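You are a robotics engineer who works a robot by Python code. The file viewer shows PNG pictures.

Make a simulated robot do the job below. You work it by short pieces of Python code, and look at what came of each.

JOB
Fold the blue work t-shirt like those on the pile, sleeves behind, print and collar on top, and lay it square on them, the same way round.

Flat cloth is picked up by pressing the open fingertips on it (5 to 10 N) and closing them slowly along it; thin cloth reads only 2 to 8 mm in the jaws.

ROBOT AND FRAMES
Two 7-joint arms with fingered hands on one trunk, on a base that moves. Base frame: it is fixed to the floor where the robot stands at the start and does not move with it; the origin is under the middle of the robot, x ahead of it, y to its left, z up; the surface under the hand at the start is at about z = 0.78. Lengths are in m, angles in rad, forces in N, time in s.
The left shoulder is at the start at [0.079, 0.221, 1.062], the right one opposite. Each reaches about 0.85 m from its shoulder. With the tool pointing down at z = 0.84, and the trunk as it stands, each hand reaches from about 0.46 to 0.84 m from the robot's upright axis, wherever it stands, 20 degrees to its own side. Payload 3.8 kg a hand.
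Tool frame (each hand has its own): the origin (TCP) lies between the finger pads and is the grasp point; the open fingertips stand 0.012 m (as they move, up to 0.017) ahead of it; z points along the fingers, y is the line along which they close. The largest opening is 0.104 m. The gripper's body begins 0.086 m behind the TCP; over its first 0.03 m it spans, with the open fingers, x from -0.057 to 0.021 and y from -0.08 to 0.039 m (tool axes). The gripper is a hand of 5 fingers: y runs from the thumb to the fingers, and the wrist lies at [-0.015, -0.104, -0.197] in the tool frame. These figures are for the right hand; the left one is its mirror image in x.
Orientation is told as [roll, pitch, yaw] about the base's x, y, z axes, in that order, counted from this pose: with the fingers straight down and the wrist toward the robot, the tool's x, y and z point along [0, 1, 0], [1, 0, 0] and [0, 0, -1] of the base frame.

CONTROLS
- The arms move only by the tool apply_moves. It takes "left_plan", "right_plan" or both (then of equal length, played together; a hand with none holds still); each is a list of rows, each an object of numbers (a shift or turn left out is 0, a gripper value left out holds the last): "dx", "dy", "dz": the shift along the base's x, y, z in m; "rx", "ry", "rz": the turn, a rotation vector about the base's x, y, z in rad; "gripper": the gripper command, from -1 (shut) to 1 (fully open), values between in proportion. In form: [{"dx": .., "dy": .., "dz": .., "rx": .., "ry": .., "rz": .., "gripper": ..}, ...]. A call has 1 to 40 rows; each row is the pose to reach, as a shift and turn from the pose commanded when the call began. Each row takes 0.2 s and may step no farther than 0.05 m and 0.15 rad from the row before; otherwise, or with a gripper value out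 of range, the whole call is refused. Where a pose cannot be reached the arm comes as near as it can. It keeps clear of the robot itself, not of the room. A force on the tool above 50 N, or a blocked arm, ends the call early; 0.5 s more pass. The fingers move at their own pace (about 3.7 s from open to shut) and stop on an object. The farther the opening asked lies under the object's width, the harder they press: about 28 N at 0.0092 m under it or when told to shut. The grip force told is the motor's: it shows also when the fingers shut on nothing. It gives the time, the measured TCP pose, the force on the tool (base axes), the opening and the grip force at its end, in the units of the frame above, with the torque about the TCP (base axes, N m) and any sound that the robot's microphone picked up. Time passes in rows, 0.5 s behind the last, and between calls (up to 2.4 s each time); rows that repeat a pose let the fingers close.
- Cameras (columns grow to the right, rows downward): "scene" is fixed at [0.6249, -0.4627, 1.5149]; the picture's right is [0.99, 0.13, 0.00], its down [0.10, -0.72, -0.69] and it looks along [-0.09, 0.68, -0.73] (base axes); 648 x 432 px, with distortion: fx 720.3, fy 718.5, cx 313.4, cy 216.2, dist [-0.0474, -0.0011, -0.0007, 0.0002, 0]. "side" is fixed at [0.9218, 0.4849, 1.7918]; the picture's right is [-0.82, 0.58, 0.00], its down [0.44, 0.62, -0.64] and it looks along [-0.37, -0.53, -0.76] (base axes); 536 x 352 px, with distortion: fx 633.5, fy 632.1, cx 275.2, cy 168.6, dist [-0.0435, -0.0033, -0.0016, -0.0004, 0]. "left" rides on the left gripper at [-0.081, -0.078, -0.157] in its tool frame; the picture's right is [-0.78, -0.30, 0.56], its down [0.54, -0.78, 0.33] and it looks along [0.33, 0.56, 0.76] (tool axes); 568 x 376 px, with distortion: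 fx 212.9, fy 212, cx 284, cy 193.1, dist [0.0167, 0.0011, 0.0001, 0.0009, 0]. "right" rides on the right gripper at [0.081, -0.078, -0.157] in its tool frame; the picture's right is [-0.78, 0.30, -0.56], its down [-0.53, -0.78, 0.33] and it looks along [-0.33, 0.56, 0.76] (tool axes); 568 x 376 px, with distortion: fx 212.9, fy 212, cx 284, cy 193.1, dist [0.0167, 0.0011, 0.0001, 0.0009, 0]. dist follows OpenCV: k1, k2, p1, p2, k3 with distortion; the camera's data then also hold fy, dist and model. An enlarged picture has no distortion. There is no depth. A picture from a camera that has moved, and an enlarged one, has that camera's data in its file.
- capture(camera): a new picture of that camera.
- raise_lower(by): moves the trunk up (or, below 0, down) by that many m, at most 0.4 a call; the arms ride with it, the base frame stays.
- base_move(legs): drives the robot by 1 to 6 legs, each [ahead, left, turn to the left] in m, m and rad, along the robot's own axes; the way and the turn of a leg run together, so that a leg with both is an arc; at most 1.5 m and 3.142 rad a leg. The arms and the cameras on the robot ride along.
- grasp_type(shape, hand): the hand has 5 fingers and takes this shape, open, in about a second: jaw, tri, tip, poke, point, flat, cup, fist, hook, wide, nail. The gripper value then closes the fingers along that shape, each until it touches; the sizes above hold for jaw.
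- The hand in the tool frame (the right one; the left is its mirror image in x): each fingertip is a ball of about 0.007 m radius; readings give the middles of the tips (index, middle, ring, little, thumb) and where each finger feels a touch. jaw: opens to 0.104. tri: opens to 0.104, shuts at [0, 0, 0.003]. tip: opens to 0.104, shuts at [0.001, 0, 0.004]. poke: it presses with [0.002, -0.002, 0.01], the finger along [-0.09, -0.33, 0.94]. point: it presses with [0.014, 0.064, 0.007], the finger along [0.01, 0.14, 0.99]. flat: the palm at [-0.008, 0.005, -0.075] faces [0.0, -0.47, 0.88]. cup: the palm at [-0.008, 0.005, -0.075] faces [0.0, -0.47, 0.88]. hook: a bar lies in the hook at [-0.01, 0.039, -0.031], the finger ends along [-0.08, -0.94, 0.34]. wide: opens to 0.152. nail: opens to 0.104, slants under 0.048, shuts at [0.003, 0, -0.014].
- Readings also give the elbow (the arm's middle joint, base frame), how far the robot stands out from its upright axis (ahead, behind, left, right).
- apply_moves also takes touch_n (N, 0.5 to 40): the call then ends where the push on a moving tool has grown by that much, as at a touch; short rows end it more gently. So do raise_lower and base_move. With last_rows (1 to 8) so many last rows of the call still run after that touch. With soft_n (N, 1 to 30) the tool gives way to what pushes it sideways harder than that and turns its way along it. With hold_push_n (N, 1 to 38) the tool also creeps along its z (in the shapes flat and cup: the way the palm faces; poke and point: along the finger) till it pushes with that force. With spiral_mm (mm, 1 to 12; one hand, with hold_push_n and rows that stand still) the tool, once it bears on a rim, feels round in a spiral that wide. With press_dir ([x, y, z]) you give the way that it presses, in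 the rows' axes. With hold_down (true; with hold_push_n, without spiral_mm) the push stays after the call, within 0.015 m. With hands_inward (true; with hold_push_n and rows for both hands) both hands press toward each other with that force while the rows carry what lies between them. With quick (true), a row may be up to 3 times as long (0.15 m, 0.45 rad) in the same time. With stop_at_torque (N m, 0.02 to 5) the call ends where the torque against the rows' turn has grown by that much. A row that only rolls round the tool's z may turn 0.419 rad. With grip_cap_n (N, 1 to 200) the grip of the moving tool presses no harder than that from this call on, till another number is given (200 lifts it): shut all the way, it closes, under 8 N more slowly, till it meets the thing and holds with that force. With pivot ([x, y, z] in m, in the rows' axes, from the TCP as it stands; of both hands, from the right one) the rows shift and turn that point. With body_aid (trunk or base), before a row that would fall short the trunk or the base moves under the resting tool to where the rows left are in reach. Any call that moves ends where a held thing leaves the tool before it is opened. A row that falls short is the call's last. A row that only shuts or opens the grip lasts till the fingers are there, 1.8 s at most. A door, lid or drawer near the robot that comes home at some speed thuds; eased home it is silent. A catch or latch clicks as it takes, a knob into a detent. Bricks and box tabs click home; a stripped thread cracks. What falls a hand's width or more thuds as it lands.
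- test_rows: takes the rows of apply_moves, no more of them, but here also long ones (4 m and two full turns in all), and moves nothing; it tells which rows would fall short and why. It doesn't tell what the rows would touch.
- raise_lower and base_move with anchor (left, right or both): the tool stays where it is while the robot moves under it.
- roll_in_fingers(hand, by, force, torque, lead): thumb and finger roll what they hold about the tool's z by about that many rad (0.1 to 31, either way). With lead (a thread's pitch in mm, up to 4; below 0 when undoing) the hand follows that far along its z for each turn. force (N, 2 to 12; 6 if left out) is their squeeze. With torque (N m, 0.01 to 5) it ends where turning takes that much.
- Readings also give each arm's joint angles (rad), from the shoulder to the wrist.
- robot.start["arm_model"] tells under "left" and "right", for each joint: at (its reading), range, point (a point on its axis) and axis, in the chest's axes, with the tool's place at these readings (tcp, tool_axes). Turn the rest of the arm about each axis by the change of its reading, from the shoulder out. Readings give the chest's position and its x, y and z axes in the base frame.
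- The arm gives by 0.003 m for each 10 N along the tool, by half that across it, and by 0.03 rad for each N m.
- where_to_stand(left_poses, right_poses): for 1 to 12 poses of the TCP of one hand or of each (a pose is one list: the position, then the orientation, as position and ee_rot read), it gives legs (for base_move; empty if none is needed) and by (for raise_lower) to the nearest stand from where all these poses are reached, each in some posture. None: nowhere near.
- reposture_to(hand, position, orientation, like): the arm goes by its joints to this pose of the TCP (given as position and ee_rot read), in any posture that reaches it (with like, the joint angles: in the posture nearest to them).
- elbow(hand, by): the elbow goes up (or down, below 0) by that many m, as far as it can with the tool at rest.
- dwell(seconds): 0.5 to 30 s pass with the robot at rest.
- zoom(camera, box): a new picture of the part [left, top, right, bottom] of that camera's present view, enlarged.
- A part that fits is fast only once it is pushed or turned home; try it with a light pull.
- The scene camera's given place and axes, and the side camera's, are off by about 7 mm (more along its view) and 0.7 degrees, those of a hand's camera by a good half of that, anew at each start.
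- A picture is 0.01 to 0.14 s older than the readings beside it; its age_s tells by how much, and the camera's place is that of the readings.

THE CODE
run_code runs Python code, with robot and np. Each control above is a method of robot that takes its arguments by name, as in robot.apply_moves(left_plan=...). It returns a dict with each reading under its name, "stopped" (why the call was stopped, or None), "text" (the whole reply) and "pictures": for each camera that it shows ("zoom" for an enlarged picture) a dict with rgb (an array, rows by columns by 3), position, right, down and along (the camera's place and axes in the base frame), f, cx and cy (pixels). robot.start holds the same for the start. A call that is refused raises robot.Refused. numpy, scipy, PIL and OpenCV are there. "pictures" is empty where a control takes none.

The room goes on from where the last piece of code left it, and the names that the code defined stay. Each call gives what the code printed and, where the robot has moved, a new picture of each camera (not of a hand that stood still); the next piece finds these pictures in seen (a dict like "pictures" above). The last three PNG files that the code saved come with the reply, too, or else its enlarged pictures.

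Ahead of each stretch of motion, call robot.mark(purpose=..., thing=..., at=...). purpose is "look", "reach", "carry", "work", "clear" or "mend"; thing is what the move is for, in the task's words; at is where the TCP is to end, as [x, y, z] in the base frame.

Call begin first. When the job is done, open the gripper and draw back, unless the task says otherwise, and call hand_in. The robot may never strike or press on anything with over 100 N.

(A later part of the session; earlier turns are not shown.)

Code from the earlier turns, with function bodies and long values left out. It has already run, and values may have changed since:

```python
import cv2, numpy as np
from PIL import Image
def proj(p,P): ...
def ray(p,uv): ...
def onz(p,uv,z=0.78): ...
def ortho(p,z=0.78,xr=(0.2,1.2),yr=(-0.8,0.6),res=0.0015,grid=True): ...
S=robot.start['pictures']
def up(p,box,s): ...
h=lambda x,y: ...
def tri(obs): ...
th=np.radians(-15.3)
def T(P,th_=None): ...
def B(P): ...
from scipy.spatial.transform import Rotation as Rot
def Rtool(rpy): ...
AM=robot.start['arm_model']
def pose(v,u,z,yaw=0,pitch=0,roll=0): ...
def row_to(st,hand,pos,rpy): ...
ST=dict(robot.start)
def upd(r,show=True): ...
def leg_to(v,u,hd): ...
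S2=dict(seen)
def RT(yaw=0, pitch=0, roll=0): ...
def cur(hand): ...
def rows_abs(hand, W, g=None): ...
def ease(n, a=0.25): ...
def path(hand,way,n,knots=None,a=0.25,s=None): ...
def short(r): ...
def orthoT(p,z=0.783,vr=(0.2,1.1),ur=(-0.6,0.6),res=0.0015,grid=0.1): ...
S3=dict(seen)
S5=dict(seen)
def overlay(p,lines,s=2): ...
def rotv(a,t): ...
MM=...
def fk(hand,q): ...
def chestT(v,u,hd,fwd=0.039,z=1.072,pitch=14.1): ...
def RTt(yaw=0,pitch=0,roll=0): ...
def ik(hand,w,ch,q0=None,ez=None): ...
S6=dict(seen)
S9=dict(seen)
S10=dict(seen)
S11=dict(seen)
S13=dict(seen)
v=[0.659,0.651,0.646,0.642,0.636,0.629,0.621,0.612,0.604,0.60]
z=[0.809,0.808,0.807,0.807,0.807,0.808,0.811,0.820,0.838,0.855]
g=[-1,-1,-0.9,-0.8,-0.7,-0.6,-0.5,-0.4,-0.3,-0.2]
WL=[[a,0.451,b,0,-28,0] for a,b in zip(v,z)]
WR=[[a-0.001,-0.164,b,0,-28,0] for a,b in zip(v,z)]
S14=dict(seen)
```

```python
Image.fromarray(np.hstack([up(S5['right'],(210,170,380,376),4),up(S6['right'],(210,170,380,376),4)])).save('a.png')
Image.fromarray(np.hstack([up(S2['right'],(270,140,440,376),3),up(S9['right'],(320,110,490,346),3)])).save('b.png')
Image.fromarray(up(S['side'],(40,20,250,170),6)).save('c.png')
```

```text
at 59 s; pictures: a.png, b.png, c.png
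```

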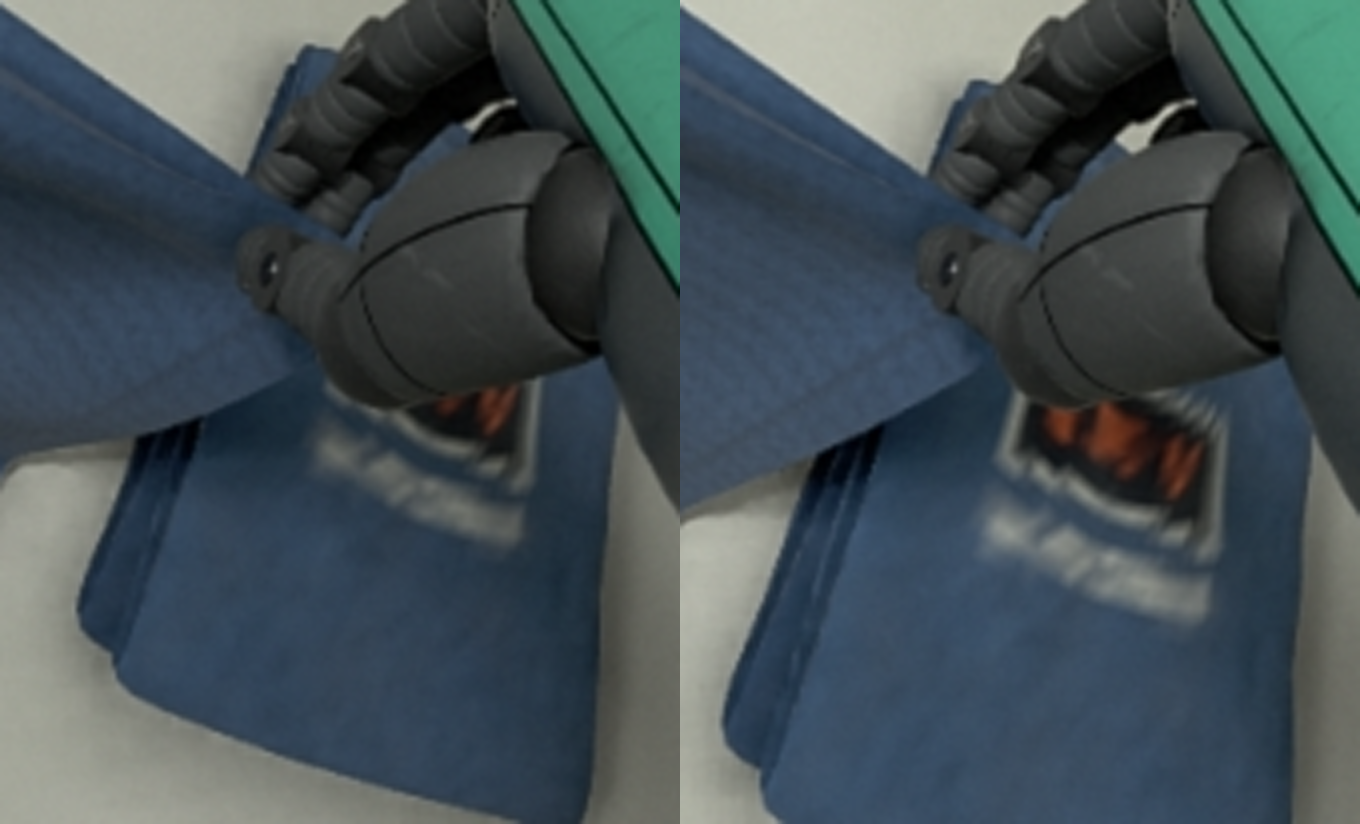

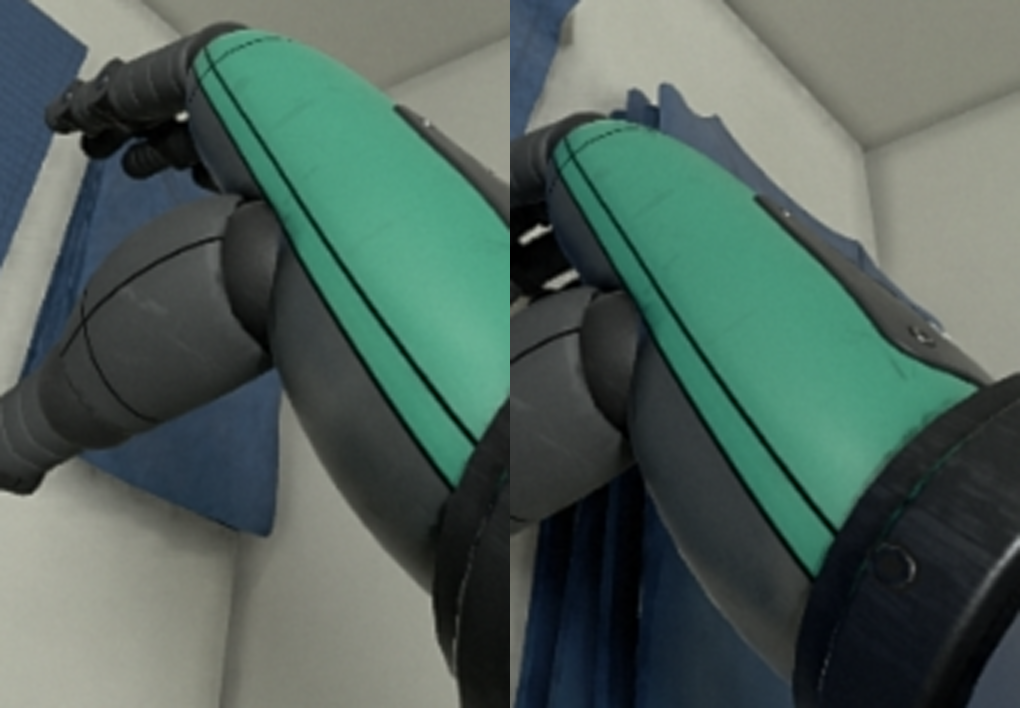

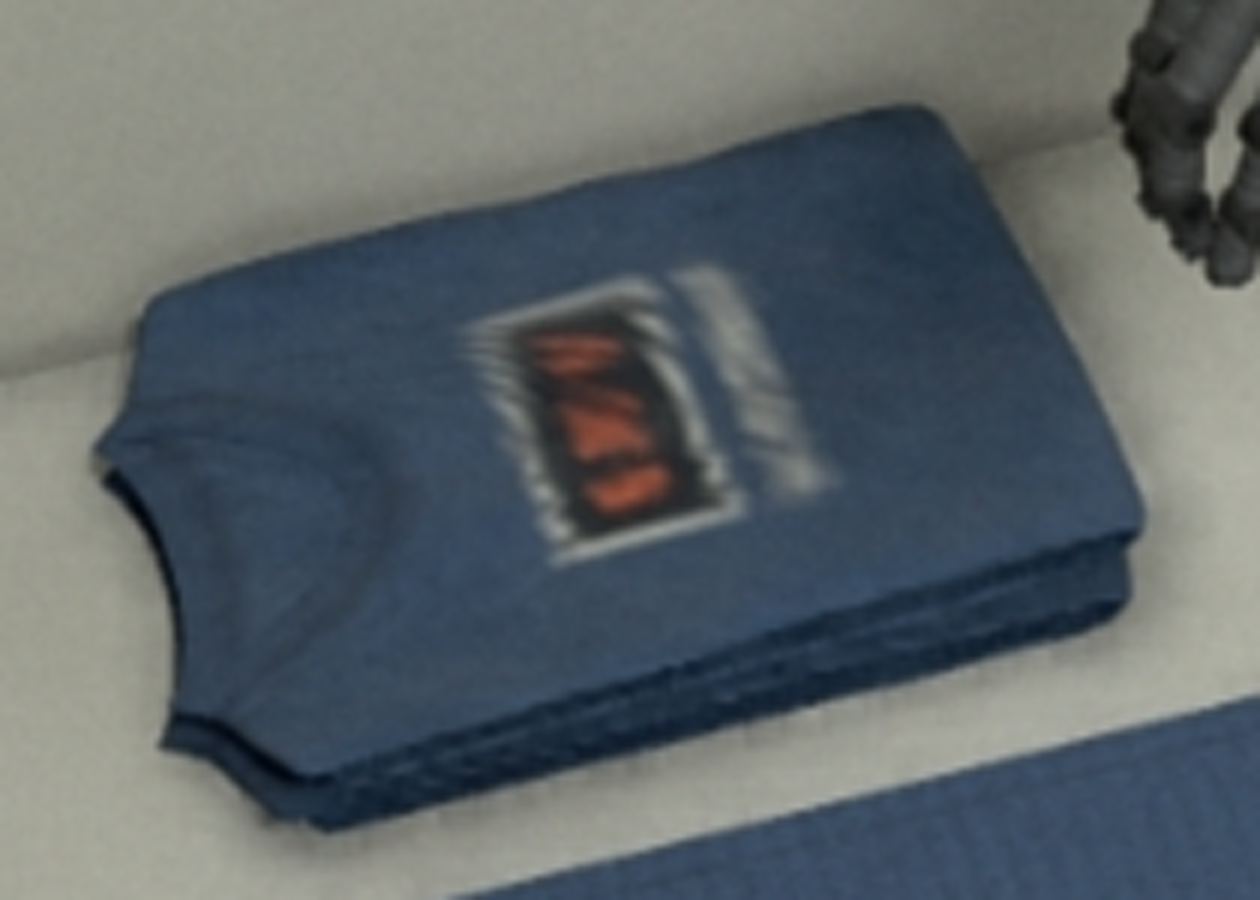

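```python
f=lambda l,t,s,x,y:(l+(x+0.5)/s-0.5,t+(y+0.5)/s-0.5)
sd=lambda x,y:f(40,20,6,x,y)
a5=lambda x,y:f(210,170,4,x,y); a6=lambda x,y:f(210,170,4,x-680,y)
b2=lambda x,y:f(270,140,3,x,y); b9=lambda x,y:f(320,110,3,x-510,y)
obs={'top NL':[(S['side'],sd(1146,520)),(S5['right'],a5(115,685)),(S6['right'],a6(760,805))],
'top NR':[(S['side'],sd(930,100)),(S2['right'],b2(270,538)),(S['right'],h(697,737))],
'top FL':[(S['side'],sd(312,775)),(S5['right'],a5(305,45)),(S6['right'],a6(972,80)),(S9['right'],b9(662,83))],
'low FL':[(S['side'],sd(325,832)),(S9['right'],b9(628,90))],
'low NL':[(S['side'],sd(1130,600)),(S5['right'],a5(78,620)),(S6['right'],a6(724,738))],
'collar L':[(S['side'],sd(172,708)),(S9['right'],b9(718,116))],
'collar R':[(S['side'],sd(95,447)),(S9['right'],b9(858,240))],
'top FR':[(S['side'],sd(150,300)),(S9['right'],b9(942,325))],
'print BR':[(S['side'],sd(715,262)),(S5['right'],a5(518,548)),(S6['right'],a6(1200,625))],
'print BL':[(S['side'],sd(835,485)),(S5['right'],a5(308,465)),(S6['right'],a6(980,550))],
'corner':[(S9['right'],b9(865,150)),(S11['right'],(334,321)),(S10['right'],(444,166))],
}
for k,o in obs.items():
    X,e=tri(o);print(k,T(X),e)
# wall corner (vertical line) from several views
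Ls=[]
for p,uv in [(S['right'],h(1130,357)),(S2['right'],(500,126)),(S9['right'],(500,139)),(S11['right'],(500,216))]:
    pass
for p,uv in [(S2['right'],b2(240,535)),(S2['right'],b2(226,700)),(S9['right'],b9(865,150)),(S9['right'],b9(878,260)),(S11['right'],(334,321)),(S11['right'],(343,370))]:
    print(T(onz(p,uv,0.78)))
Image.fromarray(np.hstack([orthoT(S['side'],z=0.815,vr=(0.45,0.95),ur=(-0.58,-0.18),res=0.001,grid=0.05),orthoT(S5['right'],z=0.815,vr=(0.45,0.95),ur=(-0.58,-0.18),res=0.001,grid=0.05)])).save('a.png')
```

```text
top NL [ 0.5095 -0.254   0.8236] [0.0042, 0.0032, 0.0018]
top NR [ 0.5206 -0.5279  0.8131] [0.0023, 0.002, 0.0011]
top FL [ 0.817  -0.2323  0.8197] [0.0052, 0.0034, 0.0034, 0.0026]
low FL [ 0.8214 -0.2297  0.8018] [0.0015, 0.0015]
low NL [ 0.5219 -0.2416  0.7987] [0.0033, 0.0016, 0.0019]
collar L [ 0.8629 -0.3006  0.8055] [0.0006, 0.0006]
collar R [ 0.8713 -0.4464  0.8068] [0.0003, 0.0003]
top FR [ 0.8386 -0.509   0.8201] [0.0007, 0.0007]
print BR [ 0.6245 -0.4672  0.8051] [0.0034, 0.0009, 0.0035]
print BL [ 0.6114 -0.3163  0.816 ] [0.0041, 0.0023, 0.0024]
corner [ 1.034  -0.5226  0.7898] [0.0011, 0.001, 0.0009]
[ 0.5176 -0.5238  0.78  ]
[ 0.3935 -0.5279  0.78  ]
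[ 1.0591 -0.5451  0.78  ]
[ 0.928  -0.5387  0.78  ]
[ 1.043  -0.5371  0.78  ]
[ 0.9398 -0.5275  0.78  ]
at 59 s; pictures: a.png
```

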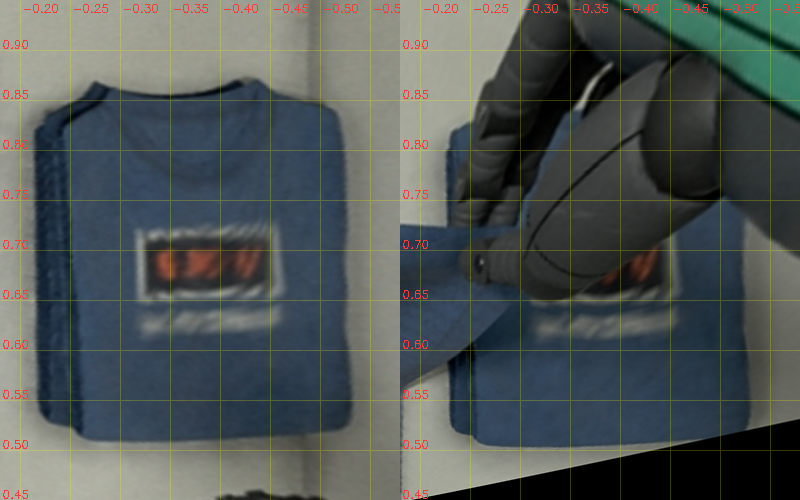

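```python
Image.fromarray(robot.zoom(camera='scene',box=[0,100,220,432])['pictures']['zoom']['rgb']).save('a.png')
Image.fromarray(up(S3['scene'],(0,0,220,432),2)).save('b.png')
Image.fromarray(np.hstack([up(S3['side'],(340,40,536,352),3),up(S14['side'],(340,40,536,352),3)])).save('c.png')
```

```text
at 59 s; pictures: a.png, b.png, c.png
```

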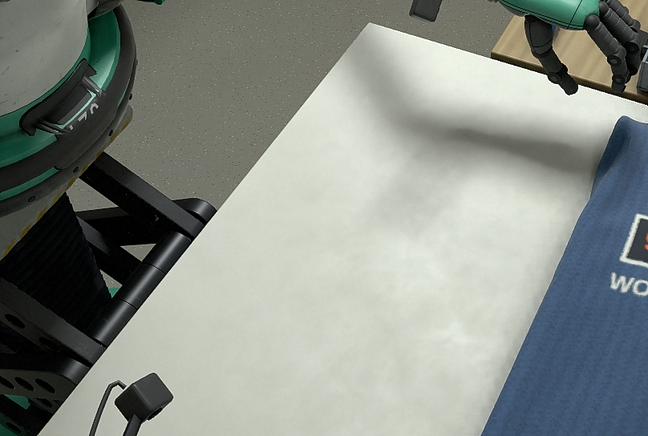

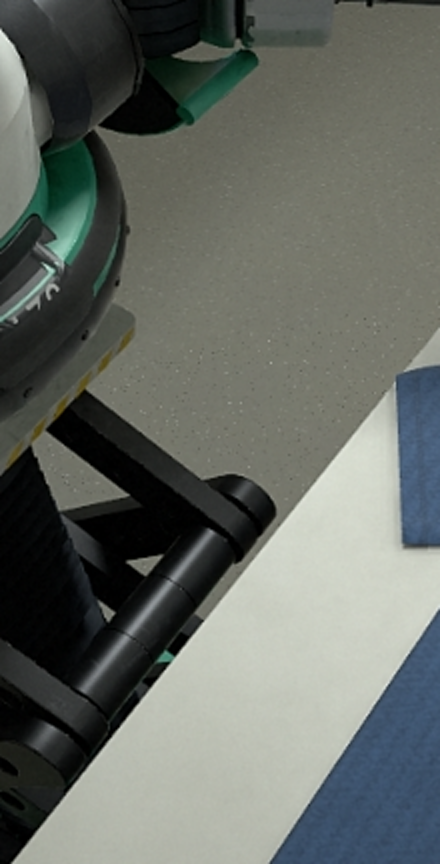

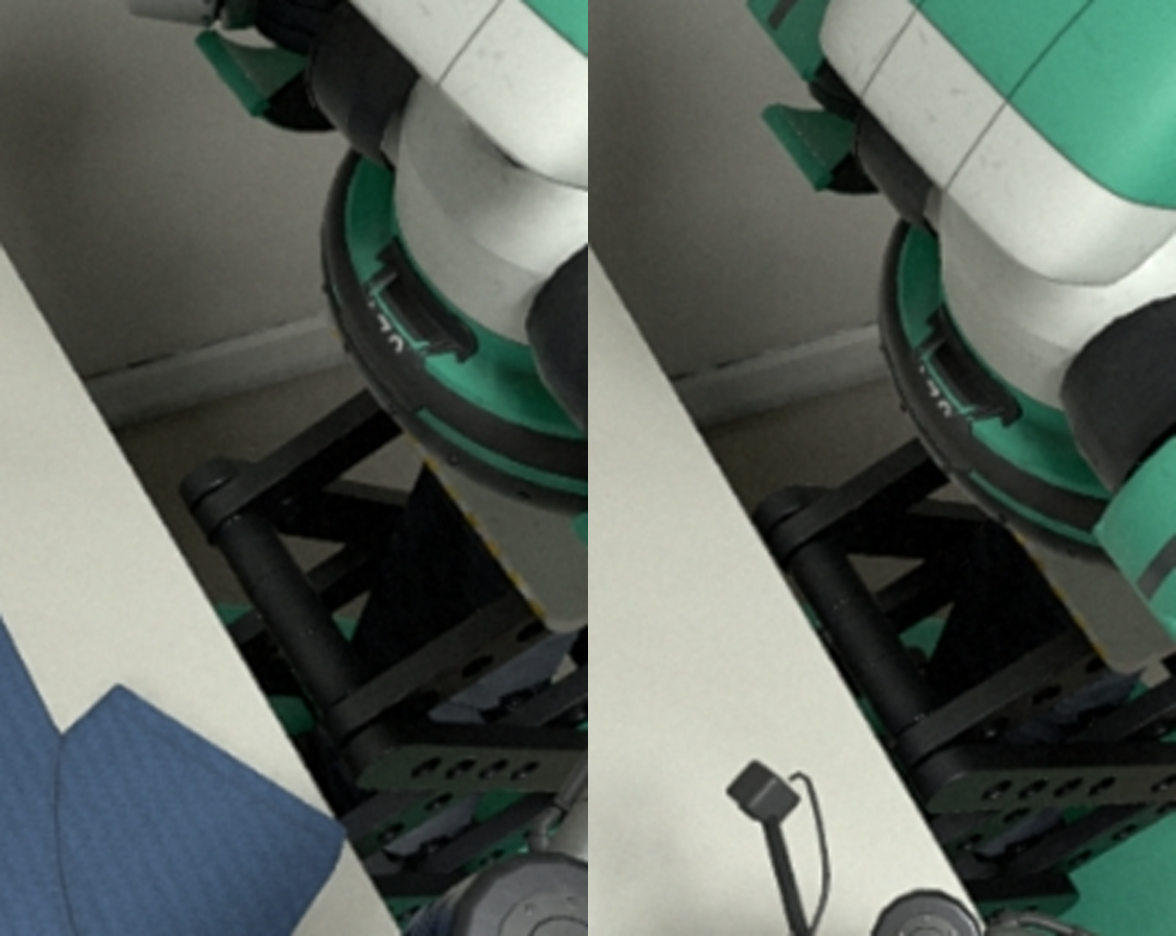

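```python
sc=lambda x,y:f(0,0,2,x,y); s3=lambda x,y:f(340,40,3,x,y)
for k,o in {'plate FL':[(S3['scene'],sc(135,320)),(S3['side'],s3(548,628))],
 'knee L':[(S3['scene'],sc(258,492)),(S3['side'],s3(372,775))],
 'knee R':[(S3['scene'],sc(30,765)),(S3['side'],s3(200,478))],
 'label':[(S3['scene'],sc(52,262)),(S3['side'],s3(432,350))],
 'fin L':[(S3['scene'],sc(183,120)),(S3['side'],s3(585,540))]}.items():
    X,e=tri(o);print(k,T(X),e)
print(ST['chest axes'],ST['chest position'])
```

```text
plate FL [0.1189 0.2772 0.8297] [0.0094, 0.0094]
knee L [0.1971 0.2703 0.6859] [0.0115, 0.0115]
knee R [0.1886 0.0103 0.6846] [0.0116, 0.0116]
label [0.1845 0.1688 0.9905] [0.005, 0.005]
fin L [0.1779 0.3107 0.9926] [0.0079, 0.0079]
[[0.9187, -0.2484, -0.3072], [0.261, 0.9653, 0.0], [0.2966, -0.0802, 0.9516]] [0.1342, 0.115, 1.0259]
at 59 s; pictures: none, as the robot has not moved
```

```python
def trunk(d):  # d: lowering from the start height
    return dict(fwd=0.039+0.475*d,z=1.072-1.15*d,pitch=14.1+112*d)
def marg(hn,w,ch,q0=None):
    q,e,er,P=ik(hn,w,ch,q0)
    return q,e,er,P
for d in (0.04,0.10):
  for hd in (10,20,30):
    for ub in (0.0,0.06,0.12):
        ch=chestT(0.06,ub,hd,**trunk(d));o=[]
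        for hn,w in(('right',[0.835,0.133,0.80,80,0,0]),('left',[0.668,0.133,0.80,65,0,0])):
            q,e,er,P=ik(hn,w,ch);o.append('%s e%.3f/%.2f q4 %.2f el%s'%(hn[0],e,er,q[3],P[3].round(2)))
        print(d,hd,ub,*o)
```

```text
0.04 10 0.0 r e0.026/0.14 q4 0.19 el[ 0.47 -0.1   1.  ] l e0.000/0.00 q4 1.30 el[0.4  0.3  0.97]
0.04 10 0.06 r e0.018/0.09 q4 0.19 el[ 0.48 -0.07  1.  ] l e0.000/0.00 q4 1.14 el[0.41 0.3  0.98]
0.04 10 0.12 r e0.012/0.06 q4 0.19 el[ 0.48 -0.03  1.01] l e0.000/0.00 q4 0.91 el[0.4  0.3  0.98]
0.04 20 0.0 r e0.008/0.04 q4 0.19 el[ 0.5  -0.08  1.01] l e0.000/0.00 q4 1.02 el[0.36 0.25 0.95]
0.04 20 0.06 r e0.000/0.00 q4 0.24 el[ 0.51 -0.05  1.  ] l e0.001/0.01 q4 0.83 el[0.37 0.27 1.  ]
0.04 20 0.12 r e0.000/0.00 q4 0.57 el[ 0.52 -0.06  0.97] l e0.021/0.12 q4 0.95 el[0.37 0.33 1.  ]
0.04 30 0.0 r e0.000/0.00 q4 0.69 el[ 0.54 -0.13  0.97] l e0.013/0.07 q4 0.91 el[0.32 0.26 1.  ]
0.04 30 0.06 r e0.000/0.00 q4 0.85 el[ 0.54 -0.12  0.96] l e0.030/0.17 q4 1.03 el[0.32 0.32 1.  ]
0.04 30 0.12 r e0.000/0.00 q4 0.93 el[ 0.53 -0.1   0.96] l e0.050/0.27 q4 1.13 el[0.32 0.38 1.  ]
0.1 10 0.0 r e0.014/0.08 q4 0.19 el[ 0.49 -0.1   0.96] l e0.000/0.00 q4 1.42 el[0.42 0.31 0.98]
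0.1 10 0.06 r e0.006/0.03 q4 0.19 el[ 0.5  -0.06  0.97] l e0.000/0.00 q4 1.26 el[0.43 0.32 0.99]
0.1 10 0.12 r e0.001/0.00 q4 0.20 el[ 0.51 -0.03  0.97] l e0.000/0.00 q4 1.05 el[0.43 0.32 0.99]
0.1 20 0.0 r e0.000/0.00 q4 0.51 el[ 0.54 -0.11  0.94] l e0.000/0.00 q4 1.15 el[0.39 0.29 0.96]
0.1 20 0.06 r e0.000/0.00 q4 0.75 el[ 0.54 -0.11  0.92] l e0.000/0.00 q4 0.95 el[0.39 0.29 0.96]
0.1 20 0.12 r e0.000/0.00 q4 0.86 el[ 0.54 -0.1   0.91] l e0.017/0.10 q4 1.01 el[0.39 0.34 0.98]
0.1 30 0.0 r e0.000/0.00 q4 0.94 el[ 0.57 -0.15  0.91] l e0.009/0.05 q4 0.97 el[0.35 0.27 0.98]
0.1 30 0.06 r e0.000/0.00 q4 1.05 el[ 0.56 -0.14  0.91] l e0.027/0.15 q4 1.09 el[0.34 0.33 0.98]
0.1 30 0.12 r e0.000/0.00 q4 1.10 el[ 0.55 -0.12  0.91] l e0.048/0.27 q4 1.18 el[0.34 0.39 0.99]
at 59 s; pictures: none, as the robot has not moved
```

```python
def jac(hand,q):
    m=MM[hand];R=np.eye(3);t=np.zeros(3);P=[];A=[]
    for i in range(7):
        p=m['p'][i];P.append(R@p+t);A.append(R@m['a'][i]);Ri=rotv(m['a'][i],q[i]-m['at'][i]);t=t+R@(p-Ri@p);R=R@Ri
    x=R@m['tcp']+t;P=np.array(P);A=np.array(A)
    return x,R@m['R'],P,np.vstack([np.cross(A,x-P).T,A.T])
def step_ik(hand,q,w,ch,it=25):
    c,Rc=ch;p=Rc.T@(np.array(w[:3])-c);Rd=Rc.T@RTt(*w[3:6]);rg=MM[hand]['rg'];q=q.copy()
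    for _ in range(it):
        x,R,P,J=jac(hand,q);e=np.r_[p-x,Rot.from_matrix(Rd@R.T).as_rotvec()]
        if np.abs(e).max()<2e-4:break
        free=np.ones(7,bool)
        for k in range(3):
            Jf=J*free;dq=Jf.T@np.linalg.solve(Jf@Jf.T+1e-4*np.eye(6),e);dq*=min(1,0.15/max(1e-9,np.abs(dq).max()))
            bad=((q+dq<rg[:,0]+0.05)|(q+dq>rg[:,1]-0.05))&free
            if not bad.any():break
            free&=~bad
        q=np.clip(q+dq,rg[:,0]+0.05,rg[:,1]-0.05)
    x,R,P,J=jac(hand,q)
    return q,np.linalg.norm(p-x),np.linalg.norm(Rot.from_matrix(Rd@R.T).as_rotvec()),P@Rc.T+c
def follow(hand,q,W,ch):
    out=[]
    for w in W:
        q,e,er,P=step_ik(hand,q,w,ch);out.append((q,e,er,P))
    return out
lin=lambda a,b,n:np.linspace(a,b,n+1)[1:]
ch0=chestT(0.041,0.144,0.2);ch1=chestT(0.041,0.144,0.2,**trunk(0.04))
for hn,u0,u,s in (('right',[0.4735,-0.061,1.1046],-0.16,0),('left',[0.532,0.3214,1.0617],0.448,0)):
    q=np.array(AM[hn]['at']);prev=np.array(u0+[0,0,0])
    for w,ch in [([0.7965,u,0.795,0,0,0],ch0),([0.6,u,1.024,0,0,0],ch0),([0.6,u,1.024,0,0,0],ch1),([0.785,u,0.872,0,0,0],ch1),([0.845,u,0.806,0,0,0],ch1),([0.622,u,0.802,0,0,0],ch1),([0.882,u,1.025,0,-31.5,0],ch1),([0.713,u,0.868,0,-28,0],ch1),([0.666,u,0.809,0,-28,0],ch1),([0.6,u,0.855,0,-28,0],ch1)]:
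        o=follow(hn,q,lin(prev,np.array(w),14),ch);q=o[-1][0];prev=np.array(w);print(hn,w[:3],q.round(2),o[-1][3][3].round(3))
    print(ST[hn+'_joint angles'])
```

```text
right [0.7965, -0.16, 0.795] [ 1.72  0.64 -1.63  0.89  1.38 -0.81  0.35] [ 0.37  -0.227  1.037]
right [0.6, -0.16, 1.024] [ 2.17  1.24 -1.51  1.86  1.41 -1.39  0.64] [ 0.236 -0.342  1.107]
right [0.6, -0.16, 1.024] [ 2.29  1.22 -1.42  1.83  1.47 -1.51  0.62] [ 0.255 -0.34   1.068]
right [0.785, -0.16, 0.872] [ 1.99  0.78 -1.56  1.14  1.36 -1.07  0.41] [ 0.365 -0.261  1.036]
right [0.845, -0.16, 0.806] [ 1.86  0.47 -1.53  0.58  1.45 -0.92  0.14] [ 0.411 -0.182  1.007]
right [0.622, -0.16, 0.802] [ 1.92  1.32 -1.64  1.97  1.12 -1.03  0.79] [ 0.24  -0.352  1.014]
right [0.882, -0.16, 1.025] [ 2.07  0.69 -1.48  0.98  1.13 -0.69  0.47] [ 0.377 -0.24   1.059]
right [0.713, -0.16, 0.868] [ 1.84  1.29 -1.57  1.93  0.59 -0.74  1.11] [ 0.249 -0.348  1.007]
right [0.666, -0.16, 0.809] [ 1.71  1.4  -1.61  2.08  0.32 -0.71  1.33] [ 0.216 -0.359  0.998]
right [0.6, -0.16, 0.855] [ 1.77  1.63 -1.57  2.35  0.46 -0.78  1.23] [ 0.152 -0.37   1.012]
[1.614, 1.648, -1.428, 2.34, 0.471, -0.747, 1.227]
left [0.7965, 0.448, 0.795] [ 1.6   0.62 -1.36  0.88  1.2  -0.9   0.31] [0.367 0.512 1.014]
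left [0.6, 0.448, 1.024] [ 1.9   1.2  -1.2   1.85  1.34 -1.47  0.62] [0.246 0.628 1.084]
left [0.6, 0.448, 1.024] [ 2.04  1.17 -1.12  1.83  1.39 -1.6   0.6 ] [0.269 0.625 1.046]
left [0.785, 0.448, 0.872] [ 1.83  0.75 -1.28  1.13  1.19 -1.17  0.37] [0.368 0.545 1.007]
left [0.845, 0.448, 0.806] [ 1.79  0.44 -1.27  0.55  1.24 -0.98  0.11] [0.411 0.465 0.994]
left [0.622, 0.448, 0.802] [ 1.63  1.3  -1.31  1.97  1.08 -1.1   0.75] [0.24  0.639 0.993]
left [0.882, 0.448, 1.025] [ 1.93  0.65 -1.19  0.97  0.98 -0.77  0.38] [0.384 0.522 1.033]
left [0.713, 0.448, 0.868] [ 1.55  1.26 -1.24  1.92  0.6  -0.78  1.01] [0.248 0.635 0.983]
left [0.666, 0.448, 0.809] [ 1.4   1.38 -1.28  2.07  0.34 -0.73  1.25] [0.212 0.647 0.981]
left [0.6, 0.448, 0.855] [ 1.44  1.61 -1.24  2.34  0.45 -0.77  1.25] [0.153 0.659 1.016]
[1.271, 1.627, -1.089, 2.344, 0.442, -0.761, 1.269]
at 59 s; pictures: none, as the robot has not moved
```

```python
def selfmotion(hand,q,w,ch,sgn,n=60,ds=0.08):
    out=[];prev=None;rg=MM[hand]['rg']
    for i in range(n):
        x,R,P,J=jac(hand,q);nv=np.linalg.svd(J)[2][-1]
        if prev is None:
            z0=(ch[1]@P[3])[2];z1=(ch[1]@fk(hand,q+1e-3*nv)[2][3])[2];nv=nv*np.sign(z1-z0)*sgn
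        elif nv@prev<0: nv=-nv
        prev=nv;qn=q+ds*nv
        if (qn<rg[:,0]+0.05).any() or (qn>rg[:,1]-0.05).any():break
        q,e,er,P=step_ik(hand,qn,w,ch);out.append((q,P[3]))
    return out
def laypath(hand,n=16,v0=0.885):
    if hand=='right': a=[v0,-0.450,1.155,-15,-48,-10];b=[0.545,-0.462,0.845,-15,-30,-10]
    else: a=[v0-0.007,-0.283,1.155,-35,-48,-10];b=[0.538,-0.295,0.845,-35,-30,-10]
    return np.linspace(a,b,n)
for d in (0.04,0.09):
  for base in [(0.06,-0.05,-20),(0.06,-0.10,-15),(0.06,-0.10,-25),(0.06,-0.14,-15)]:
    ch=chestT(*base,**trunk(d));print('d',d,base)
    for hn in('right','left'):
        W=laypath(hn);q,e,er,P=ik(hn,W[0],ch)
        print('  ',hn,'start err %.3f %.2f q4 %.2f'%(e,er,q[3]))
        if e>0.003: continue
        if hn=='left':
            o=follow(hn,q,W,ch);print('      ',max(x[1] for x in o).round(3),o[0][3][3].round(2),o[-1][3][3].round(2));continue
        for sgn in(-1,1):
            sm=selfmotion(hn,q,W[0],ch,sgn)
            for qq,el in sm[9::10]+sm[-1:]:
                o=follow(hn,qq,W,ch);E=np.array([x[3][3] for x in o])
                print('      ',sgn,'el0',el.round(2),'end',E[-1].round(2),'minu %.3f'%E[:,1].min(),'err %.3f %.2f'%(max(x[1] for x in o),max(x[2] for x in o)),o[-1][0].round(1))
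```

```text
d 0.04 (0.06, -0.05, -20)
   right start err 0.015 0.04 q4 0.19
   left start err 0.000 0.00 q4 0.79
       0.0 [0.51 0.07 1.06] [0.49 0.16 0.88]
d 0.04 (0.06, -0.1, -15)
   right start err 0.000 0.00 q4 0.41
       -1 el0 [ 0.38 -0.38  1.08] end [ 0.12 -0.6   0.89] minu -0.604 err 0.000 0.00 [ 0.8  1.1 -0.7  2.4  0.1 -1.3  1. ]
       -1 el0 [ 0.38 -0.36  1.07] end [ 0.14 -0.39  0.73] minu -0.392 err 0.000 0.00 [ 0.4  0.1 -0.1  2.4 -0.2 -1.3  0.1]
       -1 el0 [ 0.38 -0.34  1.08] end [ 0.17 -0.26  0.74] minu -0.343 err 0.000 0.00 [ 0.4 -0.3  0.   2.4 -0.3 -1.2 -0.3]
       -1 el0 [ 0.38 -0.33  1.08] end [ 0.17 -0.26  0.74] minu -0.333 err 0.000 0.00 [ 0.4 -0.3  0.   2.4 -0.3 -1.2 -0.3]
       1 el0 [ 0.36 -0.39  1.12] end [ 0.16 -0.62  1.09] minu -0.615 err 0.000 0.00 [ 2.6  1.1 -2.5  2.4  0.3 -1.2  1.7]
       1 el0 [ 0.36 -0.37  1.13] end [ 0.16 -0.61  1.1 ] minu -0.611 err 0.000 0.00 [ 2.6  1.1 -2.5  2.4  0.3 -1.2  1.7]
   left start err 0.000 0.00 q4 0.79
       0.0 [0.5  0.06 1.06] [0.46 0.17 0.87]
d 0.04 (0.06, -0.1, -25)
   right start err 0.027 0.07 q4 0.19
   left start err 0.000 0.00 q4 1.11
       0.0 [0.53 0.08 1.04] [0.49 0.17 0.9 ]
d 0.04 (0.06, -0.14, -15)
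   right start err 0.000 0.00 q4 0.44
       -1 el0 [ 0.38 -0.41  1.08] end [ 0.15 -0.63  0.87] minu -0.627 err 0.000 0.00 [ 0.9  0.9 -0.8  2.4  0.  -1.5  1. ]
       -1 el0 [ 0.38 -0.39  1.07] end [ 0.14 -0.41  0.73] minu -0.414 err 0.000 0.00 [ 0.4  0.1 -0.2  2.4 -0.3 -1.4  0.2]
       -1 el0 [ 0.38 -0.36  1.07] end [ 0.15 -0.31  0.73] minu -0.363 err 0.000 0.00 [ 0.3 -0.3 -0.1  2.4 -0.4 -1.2 -0.2]
       -1 el0 [ 0.38 -0.36  1.07] end [ 0.15 -0.31  0.73] minu -0.363 err 0.000 0.00 [ 0.3 -0.3 -0.1  2.4 -0.4 -1.2 -0.2]
       1 el0 [ 0.36 -0.41  1.12] end [ 0.2  -0.63  1.11] minu -0.634 err 0.000 0.00 [ 2.6  0.9 -2.4  2.4  0.4 -1.3  1.8]
       1 el0 [ 0.36 -0.4   1.14] end [ 0.2  -0.62  1.14] minu -0.622 err 0.000 0.00 [ 2.6  0.8 -2.5  2.4  0.4 -1.3  1.9]
   left start err 0.000 0.00 q4 0.92
       0.0 [0.5  0.05 1.05] [0.44 0.17 0.88]
d 0.09 (0.06, -0.05, -20)
   right start err 0.015 0.05 q4 0.19
   left start err 0.000 0.00 q4 0.77
       0.0 [0.52 0.06 1.03] [0.53 0.15 0.87]
d 0.09 (0.06, -0.1, -15)
   right start err 0.000 0.00 q4 0.35
       -1 el0 [ 0.39 -0.38  1.06] end [ 0.17 -0.6   0.82] minu -0.602 err 0.020 0.00 [ 1.   1.  -0.5  2.4  0.3 -1.5  0.9]
       -1 el0 [ 0.39 -0.36  1.05] end [ 0.22 -0.37  0.68] minu -0.385 err 0.020 0.00 [ 0.7 -0.  -0.1  2.4 -0.2 -1.5 -0.1]
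       -1 el0 [ 0.39 -0.35  1.05] end [ 0.24 -0.27  0.7 ] minu -0.350 err 0.020 0.00 [ 0.7 -0.4  0.   2.4 -0.3 -1.5 -0.4]
       -1 el0 [ 0.39 -0.34  1.06] end [ 0.24 -0.27  0.7 ] minu -0.339 err 0.020 0.00 [ 0.7 -0.3  0.   2.4 -0.3 -1.5 -0.4]
       -1 el0 [ 0.39 -0.34  1.06] end [ 0.24 -0.27  0.7 ] minu -0.339 err 0.020 0.00 [ 0.7 -0.3  0.   2.4 -0.3 -1.5 -0.4]
       1 el0 [ 0.38 -0.38  1.08] end [ 0.16 -0.62  1.04] minu -0.623 err 0.020 0.00 [ 2.8  1.2 -2.3  2.4  0.5 -1.2  1.5]
       1 el0 [ 0.37 -0.37  1.09] end [ 0.16 -0.62  1.05] minu -0.617 err 0.020 0.00 [ 2.9  1.1 -2.4  2.4  0.5 -1.2  1.6]
       1 el0 [ 0.37 -0.37  1.09] end [ 0.16 -0.62  1.05] minu -0.617 err 0.020 0.00 [ 2.9  1.1 -2.4  2.4  0.5 -1.2  1.6]
   left start err 0.000 0.00 q4 0.77
       0.0 [0.51 0.05 1.02] [0.5  0.15 0.86]
d 0.09 (0.06, -0.1, -25)
   right start err 0.026 0.08 q4 0.19
   left start err 0.000 0.00 q4 1.08
       0.027 [0.55 0.07 1.01] [0.52 0.12 0.84]
d 0.09 (0.06, -0.14, -15)
   right start err 0.000 0.00 q4 0.38
       -1 el0 [ 0.39 -0.4   1.06] end [ 0.21 -0.62  0.8 ] minu -0.620 err 0.021 0.00 [ 1.1  0.8 -0.6  2.4  0.2 -1.6  0.9]
       -1 el0 [ 0.39 -0.39  1.05] end [ 0.22 -0.39  0.68] minu -0.407 err 0.021 0.00 [ 0.7 -0.  -0.2  2.4 -0.3 -1.6  0. ]
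       -1 el0 [ 0.39 -0.37  1.05] end [ 0.23 -0.31  0.69] minu -0.370 err 0.021 0.00 [ 0.6 -0.3 -0.2  2.4 -0.5 -1.5 -0.3]
       -1 el0 [ 0.39 -0.37  1.05] end [ 0.23 -0.31  0.69] minu -0.368 err 0.021 0.00 [ 0.6 -0.3 -0.2  2.4 -0.5 -1.5 -0.3]
       1 el0 [ 0.38 -0.41  1.09] end [ 0.2  -0.64  1.07] minu -0.641 err 0.021 0.00 [ 2.8  1.  -2.3  2.4  0.6 -1.3  1.7]
       1 el0 [ 0.37 -0.39  1.1 ] end [ 0.2  -0.63  1.09] minu -0.632 err 0.021 0.00 [ 2.9  0.9 -2.4  2.4  0.6 -1.3  1.7]
       1 el0 [ 0.37 -0.39  1.1 ] end [ 0.2  -0.63  1.09] minu -0.632 err 0.021 0.00 [ 2.9  0.9 -2.4  2.4  0.6 -1.3  1.7]
   left start err 0.000 0.00 q4 0.89
       0.014 [0.52 0.04 1.01] [0.49 0.14 0.85]
at 59 s; pictures: none, as the robot has not moved
```

```python
def rel(w,b_from,b_to):
    # pose w wanted at stand b_from, expressed for stand b_to
    a=np.radians(b_to[2]-b_from[2]);R=np.array([[np.cos(a),-np.sin(a)],[np.sin(a),np.cos(a)]])
    p=R@(np.array(w[:2])-b_from[:2])+b_to[:2]
    return [p[0],p[1],w[2],w[3]+b_to[2]-b_from[2],w[4],w[5]]
def basenow():
    b=ST['robot x, y, heading'];p=T([b[0],b[1],0]);return np.array([p[0],p[1],np.degrees(b[2]-th)])
def chnow():
    Rz=Rot.from_euler('z',-th).as_matrix()
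    return T(ST['chest position']),Rz@np.array(ST['chest axes']).T
def campos(hn,w):
    return np.array(w[:3])+RTt(*w[3:6])@np.array([0.081 if hn=='right' else -0.081,-0.078,-0.157])
bn=basenow()
for yr,yl in((80,62),(76,56)):
  wr=[0.838,0.133,0.796,yr,0,0];wl=[0.672,0.133,0.796,yl,0,0]
  print(yr,yl,'cam gap',np.linalg.norm(campos('right',wr)-campos('left',wl)).round(3))
  for hd in (20,24,28):
    for ub in (-0.02,0.02,0.06):
        A=np.array([0.06,ub,hd]);o=[]
        for hn,w in(('right',wr),('left',wl)):
            w2=np.array(rel(w,A,bn));res=follow(hn,np.array(ST[hn+'_joint angles']),lin(cur(hn),w2,20),chnow());q,e,er,P=res[-1]
            el=rel(list(P[3])+[0,0,0],bn,A)[:3]
            o.append('%s e%.3f/%.2f q%s el%s'%(hn[0],e,er,q.round(1),np.round(el,2)))
        print(hd,ub,*o)
```

```text
80 62 cam gap 0.058
20 -0.02 r e0.028/0.00 q[ 1.8  0.1 -1.3  0.3  1.9 -1.2 -1. ] el[ 0.5  -0.11  1.  ] l e0.000/0.00 q[ 1.6 -0.2 -1.2  1.1  0.4 -1.9  1.6] el[0.36 0.25 0.93]
20 0.02 r e0.015/0.00 q[ 1.8  0.2 -1.3  0.3  1.9 -1.2 -1.1] el[ 0.51 -0.08  1.  ] l e0.000/0.00 q[ 1.6 -0.3 -1.2  1.   0.4 -1.9  1.7] el[0.36 0.26 0.95]
20 0.06 r e0.004/0.00 q[ 1.8  0.2 -1.3  0.1  1.9 -1.3 -1.2] el[ 0.51 -0.04  1.01] l e0.021/0.02 q[ 1.9 -0.3 -1.6  1.   1.  -1.8  1.9] el[0.37 0.3  1.01]
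24 -0.02 r e0.012/0.00 q[ 1.8  0.2 -1.3  0.3  1.9 -1.2 -1. ] el[ 0.52 -0.1   1.  ] l e0.000/0.00 q[ 1.6 -0.3 -1.2  0.9  0.4 -1.8  1.6] el[0.34 0.23 0.94]
24 0.02 r e0.000/0.00 q[ 1.8  0.3 -1.3  0.3  1.9 -1.2 -1.1] el[ 0.52 -0.08  1.  ] l e0.015/0.01 q[ 1.8 -0.3 -1.5  0.9  0.8 -1.8  1.8] el[0.35 0.27 0.99]
24 0.06 r e0.000/0.00 q[ 1.8  0.5 -1.3  0.6  1.9 -1.2 -1. ] el[ 0.53 -0.1   0.99] l e0.050/0.06 q[ 1.8 -0.3 -1.5  1.   0.8 -1.8  1.9] el[0.35 0.32 0.99]
28 -0.02 r e0.000/0.00 q[ 1.8  0.4 -1.3  0.4  1.9 -1.2 -1. ] el[ 0.53 -0.11  1.  ] l e0.017/0.02 q[ 1.8 -0.3 -1.5  0.9  0.8 -1.7  1.8] el[0.33 0.25 0.99]
28 0.02 r e0.000/0.00 q[ 1.8  0.6 -1.3  0.6  1.9 -1.2 -0.9] el[ 0.54 -0.12  0.99] l e0.046/0.05 q[ 1.9 -0.3 -1.6  1.   0.9 -1.7  1.9] el[0.33 0.29 1.01]
28 0.06 r e0.000/0.00 q[ 1.8  0.7 -1.3  0.7  1.9 -1.2 -0.9] el[ 0.54 -0.12  0.99] l e0.055/0.02 q[ 1.8 -0.3 -1.5  1.   0.8 -1.8  1.8] el[0.33 0.31 0.98]
76 56 cam gap 0.07
20 -0.02 r e0.018/0.00 q[ 1.8  0.1 -1.3  0.2  1.9 -1.2 -1. ] el[ 0.5  -0.09  1.  ] l e0.000/0.00 q[ 1.6 -0.1 -1.2  1.1  0.4 -1.9  1.6] el[0.35 0.26 0.93]
20 0.02 r e0.007/0.00 q[ 1.8  0.1 -1.3  0.1  1.9 -1.2 -1.1] el[ 0.5  -0.06  1.01] l e0.000/0.00 q[ 1.6 -0.2 -1.2  1.   0.4 -1.9  1.6] el[0.36 0.27 0.94]
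20 0.06 r e0.000/0.00 q[ 1.8  0.3 -1.3  0.4  1.9 -1.2 -1. ] el[ 0.52 -0.08  1.  ] l e0.000/0.00 q[ 1.6 -0.4 -1.2  0.9  0.4 -1.9  1.6] el[0.36 0.27 0.95]
24 -0.02 r e0.005/0.00 q[ 1.8  0.1 -1.3  0.1  1.9 -1.2 -1. ] el[ 0.51 -0.08  1.01] l e0.000/0.00 q[ 1.6 -0.2 -1.2  1.   0.4 -1.8  1.5] el[0.34 0.25 0.94]
24 0.02 r e0.000/0.00 q[ 1.8  0.4 -1.3  0.5  1.9 -1.2 -0.9] el[ 0.53 -0.11  0.99] l e0.000/0.00 q[ 1.6 -0.3 -1.2  0.9  0.4 -1.8  1.6] el[0.34 0.25 0.95]
24 0.06 r e0.000/0.00 q[ 1.8  0.5 -1.3  0.7  1.9 -1.2 -0.9] el[ 0.53 -0.11  0.99] l e0.021/0.02 q[ 1.8 -0.3 -1.5  0.9  0.8 -1.7  1.8] el[0.35 0.29 0.99]
28 -0.02 r e0.000/0.00 q[ 1.8  0.4 -1.3  0.6  1.8 -1.1 -0.8] el[ 0.54 -0.13  0.99] l e0.000/0.00 q[ 1.6 -0.3 -1.2  0.9  0.4 -1.7  1.5] el[0.33 0.23 0.95]
28 0.02 r e0.000/0.00 q[ 1.8  0.6 -1.3  0.7  1.8 -1.1 -0.8] el[ 0.54 -0.13  0.99] l e0.020/0.02 q[ 1.8 -0.3 -1.5  0.9  0.8 -1.7  1.7] el[0.33 0.27 0.99]
28 0.06 r e0.000/0.00 q[ 1.7  0.7 -1.3  0.8  1.9 -1.1 -0.8] el[ 0.54 -0.13  0.99] l e0.051/0.06 q[ 1.9 -0.3 -1.6  1.   0.9 -1.7  1.8] el[0.33 0.32 1.01]
at 59 s; pictures: none, as the robot has not moved
```

```python
ch10=chestT(*bn,**trunk(0.11))
for yr,yl in((80,60),):
  wr=[0.838,0.133,0.796,yr,0,0];wl=[0.670,0.133,0.796,yl,0,0]
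  print(yr,yl,'cam gap',np.linalg.norm(campos('right',wr)-campos('left',wl)).round(3))
  for hd in (16,20,24,28):
    for ub in (-0.06,-0.02,0.02,0.06):
        A=np.array([0.06,ub,hd]);o=[]
        for hn,w in(('right',wr),('left',wl)):
            w2=np.array(rel(w,A,bn));w1=w2+[-0.03,0,0.12,0,0,0]
            res=follow(hn,np.array(ST[hn+'_joint angles']),lin(cur(hn),w1,20),chnow())
            res=follow(hn,res[-1][0],lin(w1,w2,8),ch10);q,e,er,P=res[-1]
            el=rel(list(P[3])+[0,0,0],bn,A)[:3]
            o.append('%s e%.3f q%s el%s'%(hn[0],e,q.round(2),np.round(el,2)))
        print(hd,ub,*o)
A=np.array([0.06,0.0,22])
for yr,yl in((80,60),(80,70),(80,80)):
  wr=[0.838,0.133,0.796,yr,0,0];wl=[0.670,0.133,0.796,yl,0,0]
  WR=lin(cur('right'),np.array(rel(wr,A,bn))+[-0.035,0,0.05,0,0,0],20);WL=lin(cur('left'),np.array(rel(wl,A,bn))+[-0.035,0,0.05,0,0,0],20)
  t=robot.test_rows(left_plan=rows_abs('left',WL),right_plan=rows_abs('right',WR));print(yr,yl,short(t))
```

```text
80 60 cam gap 0.063
16 -0.06 r e0.028 q[ 2.11 -0.03 -1.42  0.22  1.94 -1.27 -0.92] el[ 0.51 -0.12  0.96] l e0.000 q[ 2.27  0.21 -1.68  1.43  1.21 -1.79  1.92] el[0.39 0.3  0.99]
16 -0.02 r e0.014 q[ 2.09  0.05 -1.29  0.26  1.83 -1.31 -0.95] el[ 0.52 -0.1   0.95] l e0.000 q[ 2.29  0.09 -1.69  1.36  1.25 -1.8   1.96] el[0.4 0.3 1. ]
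16 0.02 r e0.001 q[ 2.11  0.07 -1.27  0.19  1.83 -1.35 -1.03] el[ 0.52 -0.07  0.96] l e0.000 q[ 2.3  -0.03 -1.71  1.27  1.29 -1.8   1.99] el[0.4  0.31 1.  ]
16 0.06 r e0.000 q[ 2.05  0.32 -1.27  0.55  1.83 -1.34 -0.92] el[ 0.54 -0.1   0.94] l e0.000 q[ 2.31 -0.16 -1.72  1.16  1.32 -1.8   2.  ] el[0.4  0.31 1.  ]
20 -0.06 r e0.012 q[ 2.11  0.05 -1.32  0.21  1.84 -1.29 -0.93] el[ 0.52 -0.11  0.96] l e0.000 q[ 2.23  0.09 -1.63  1.33  1.16 -1.8   1.86] el[0.38 0.29 0.98]
20 -0.02 r e0.001 q[ 2.12  0.05 -1.26  0.11  1.81 -1.34 -1.03] el[ 0.52 -0.07  0.96] l e0.000 q[ 2.25 -0.02 -1.64  1.26  1.19 -1.8   1.9 ] el[0.38 0.29 0.99]
20 0.02 r e0.000 q[ 2.04  0.38 -1.27  0.63  1.8  -1.31 -0.84] el[ 0.55 -0.12  0.94] l e0.000 q[ 2.27 -0.15 -1.67  1.16  1.24 -1.8   1.92] el[0.39 0.3  0.99]
20 0.06 r e0.000 q[ 2.02  0.51 -1.27  0.76  1.82 -1.33 -0.83] el[ 0.55 -0.12  0.93] l e0.000 q[ 2.29 -0.28 -1.69  1.03  1.28 -1.79  1.93] el[0.39 0.3  0.99]
24 -0.06 r e0.002 q[ 2.12  0.09 -1.25  0.13  1.78 -1.32 -0.98] el[ 0.53 -0.09  0.96] l e0.000 q[ 2.19 -0.03 -1.58  1.22  1.1  -1.79  1.8 ] el[0.36 0.27 0.97]
24 -0.02 r e0.000 q[ 2.04  0.42 -1.27  0.66  1.78 -1.29 -0.78] el[ 0.56 -0.14  0.94] l e0.000 q[ 2.22 -0.15 -1.61  1.14  1.15 -1.79  1.84] el[0.37 0.28 0.98]
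24 0.02 r e0.000 q[ 2.02  0.56 -1.26  0.8   1.79 -1.3  -0.77] el[ 0.56 -0.14  0.93] l e0.000 q[ 2.25 -0.27 -1.64  1.03  1.21 -1.78  1.86] el[0.37 0.28 0.99]
24 0.06 r e0.000 q[ 2.    0.67 -1.25  0.9   1.81 -1.32 -0.79] el[ 0.56 -0.14  0.93] l e0.021 q[ 2.23 -0.32 -1.6   1.02  1.18 -1.83  1.91] el[0.37 0.31 0.98]
28 -0.06 r e0.000 q[ 2.04  0.45 -1.27  0.67  1.76 -1.27 -0.73] el[ 0.57 -0.16  0.94] l e0.000 q[ 2.17 -0.16 -1.55  1.1   1.06 -1.78  1.74] el[0.35 0.26 0.97]
28 -0.02 r e0.000 q[ 2.01  0.59 -1.26  0.83  1.77 -1.28 -0.72] el[ 0.57 -0.16  0.93] l e0.000 q[ 2.16 -0.28 -1.52  1.01  1.04 -1.8   1.75] el[0.36 0.27 0.97]
28 0.02 r e0.000 q[ 1.99  0.71 -1.25  0.93  1.79 -1.3  -0.73] el[ 0.57 -0.15  0.93] l e0.019 q[ 2.19 -0.32 -1.55  1.02  1.1  -1.82  1.83] el[0.36 0.29 0.97]
28 0.06 r e0.000 q[ 1.97  0.82 -1.23  1.01  1.81 -1.32 -0.75] el[ 0.56 -0.14  0.92] l e0.052 q[ 2.18 -0.31 -1.53  1.08  1.1  -1.87  1.91] el[0.36 0.34 0.97]
80 60 every row is in reach
80 70 every row is in reach
80 80 every row is in reach
at 59 s; pictures: scene, side
```

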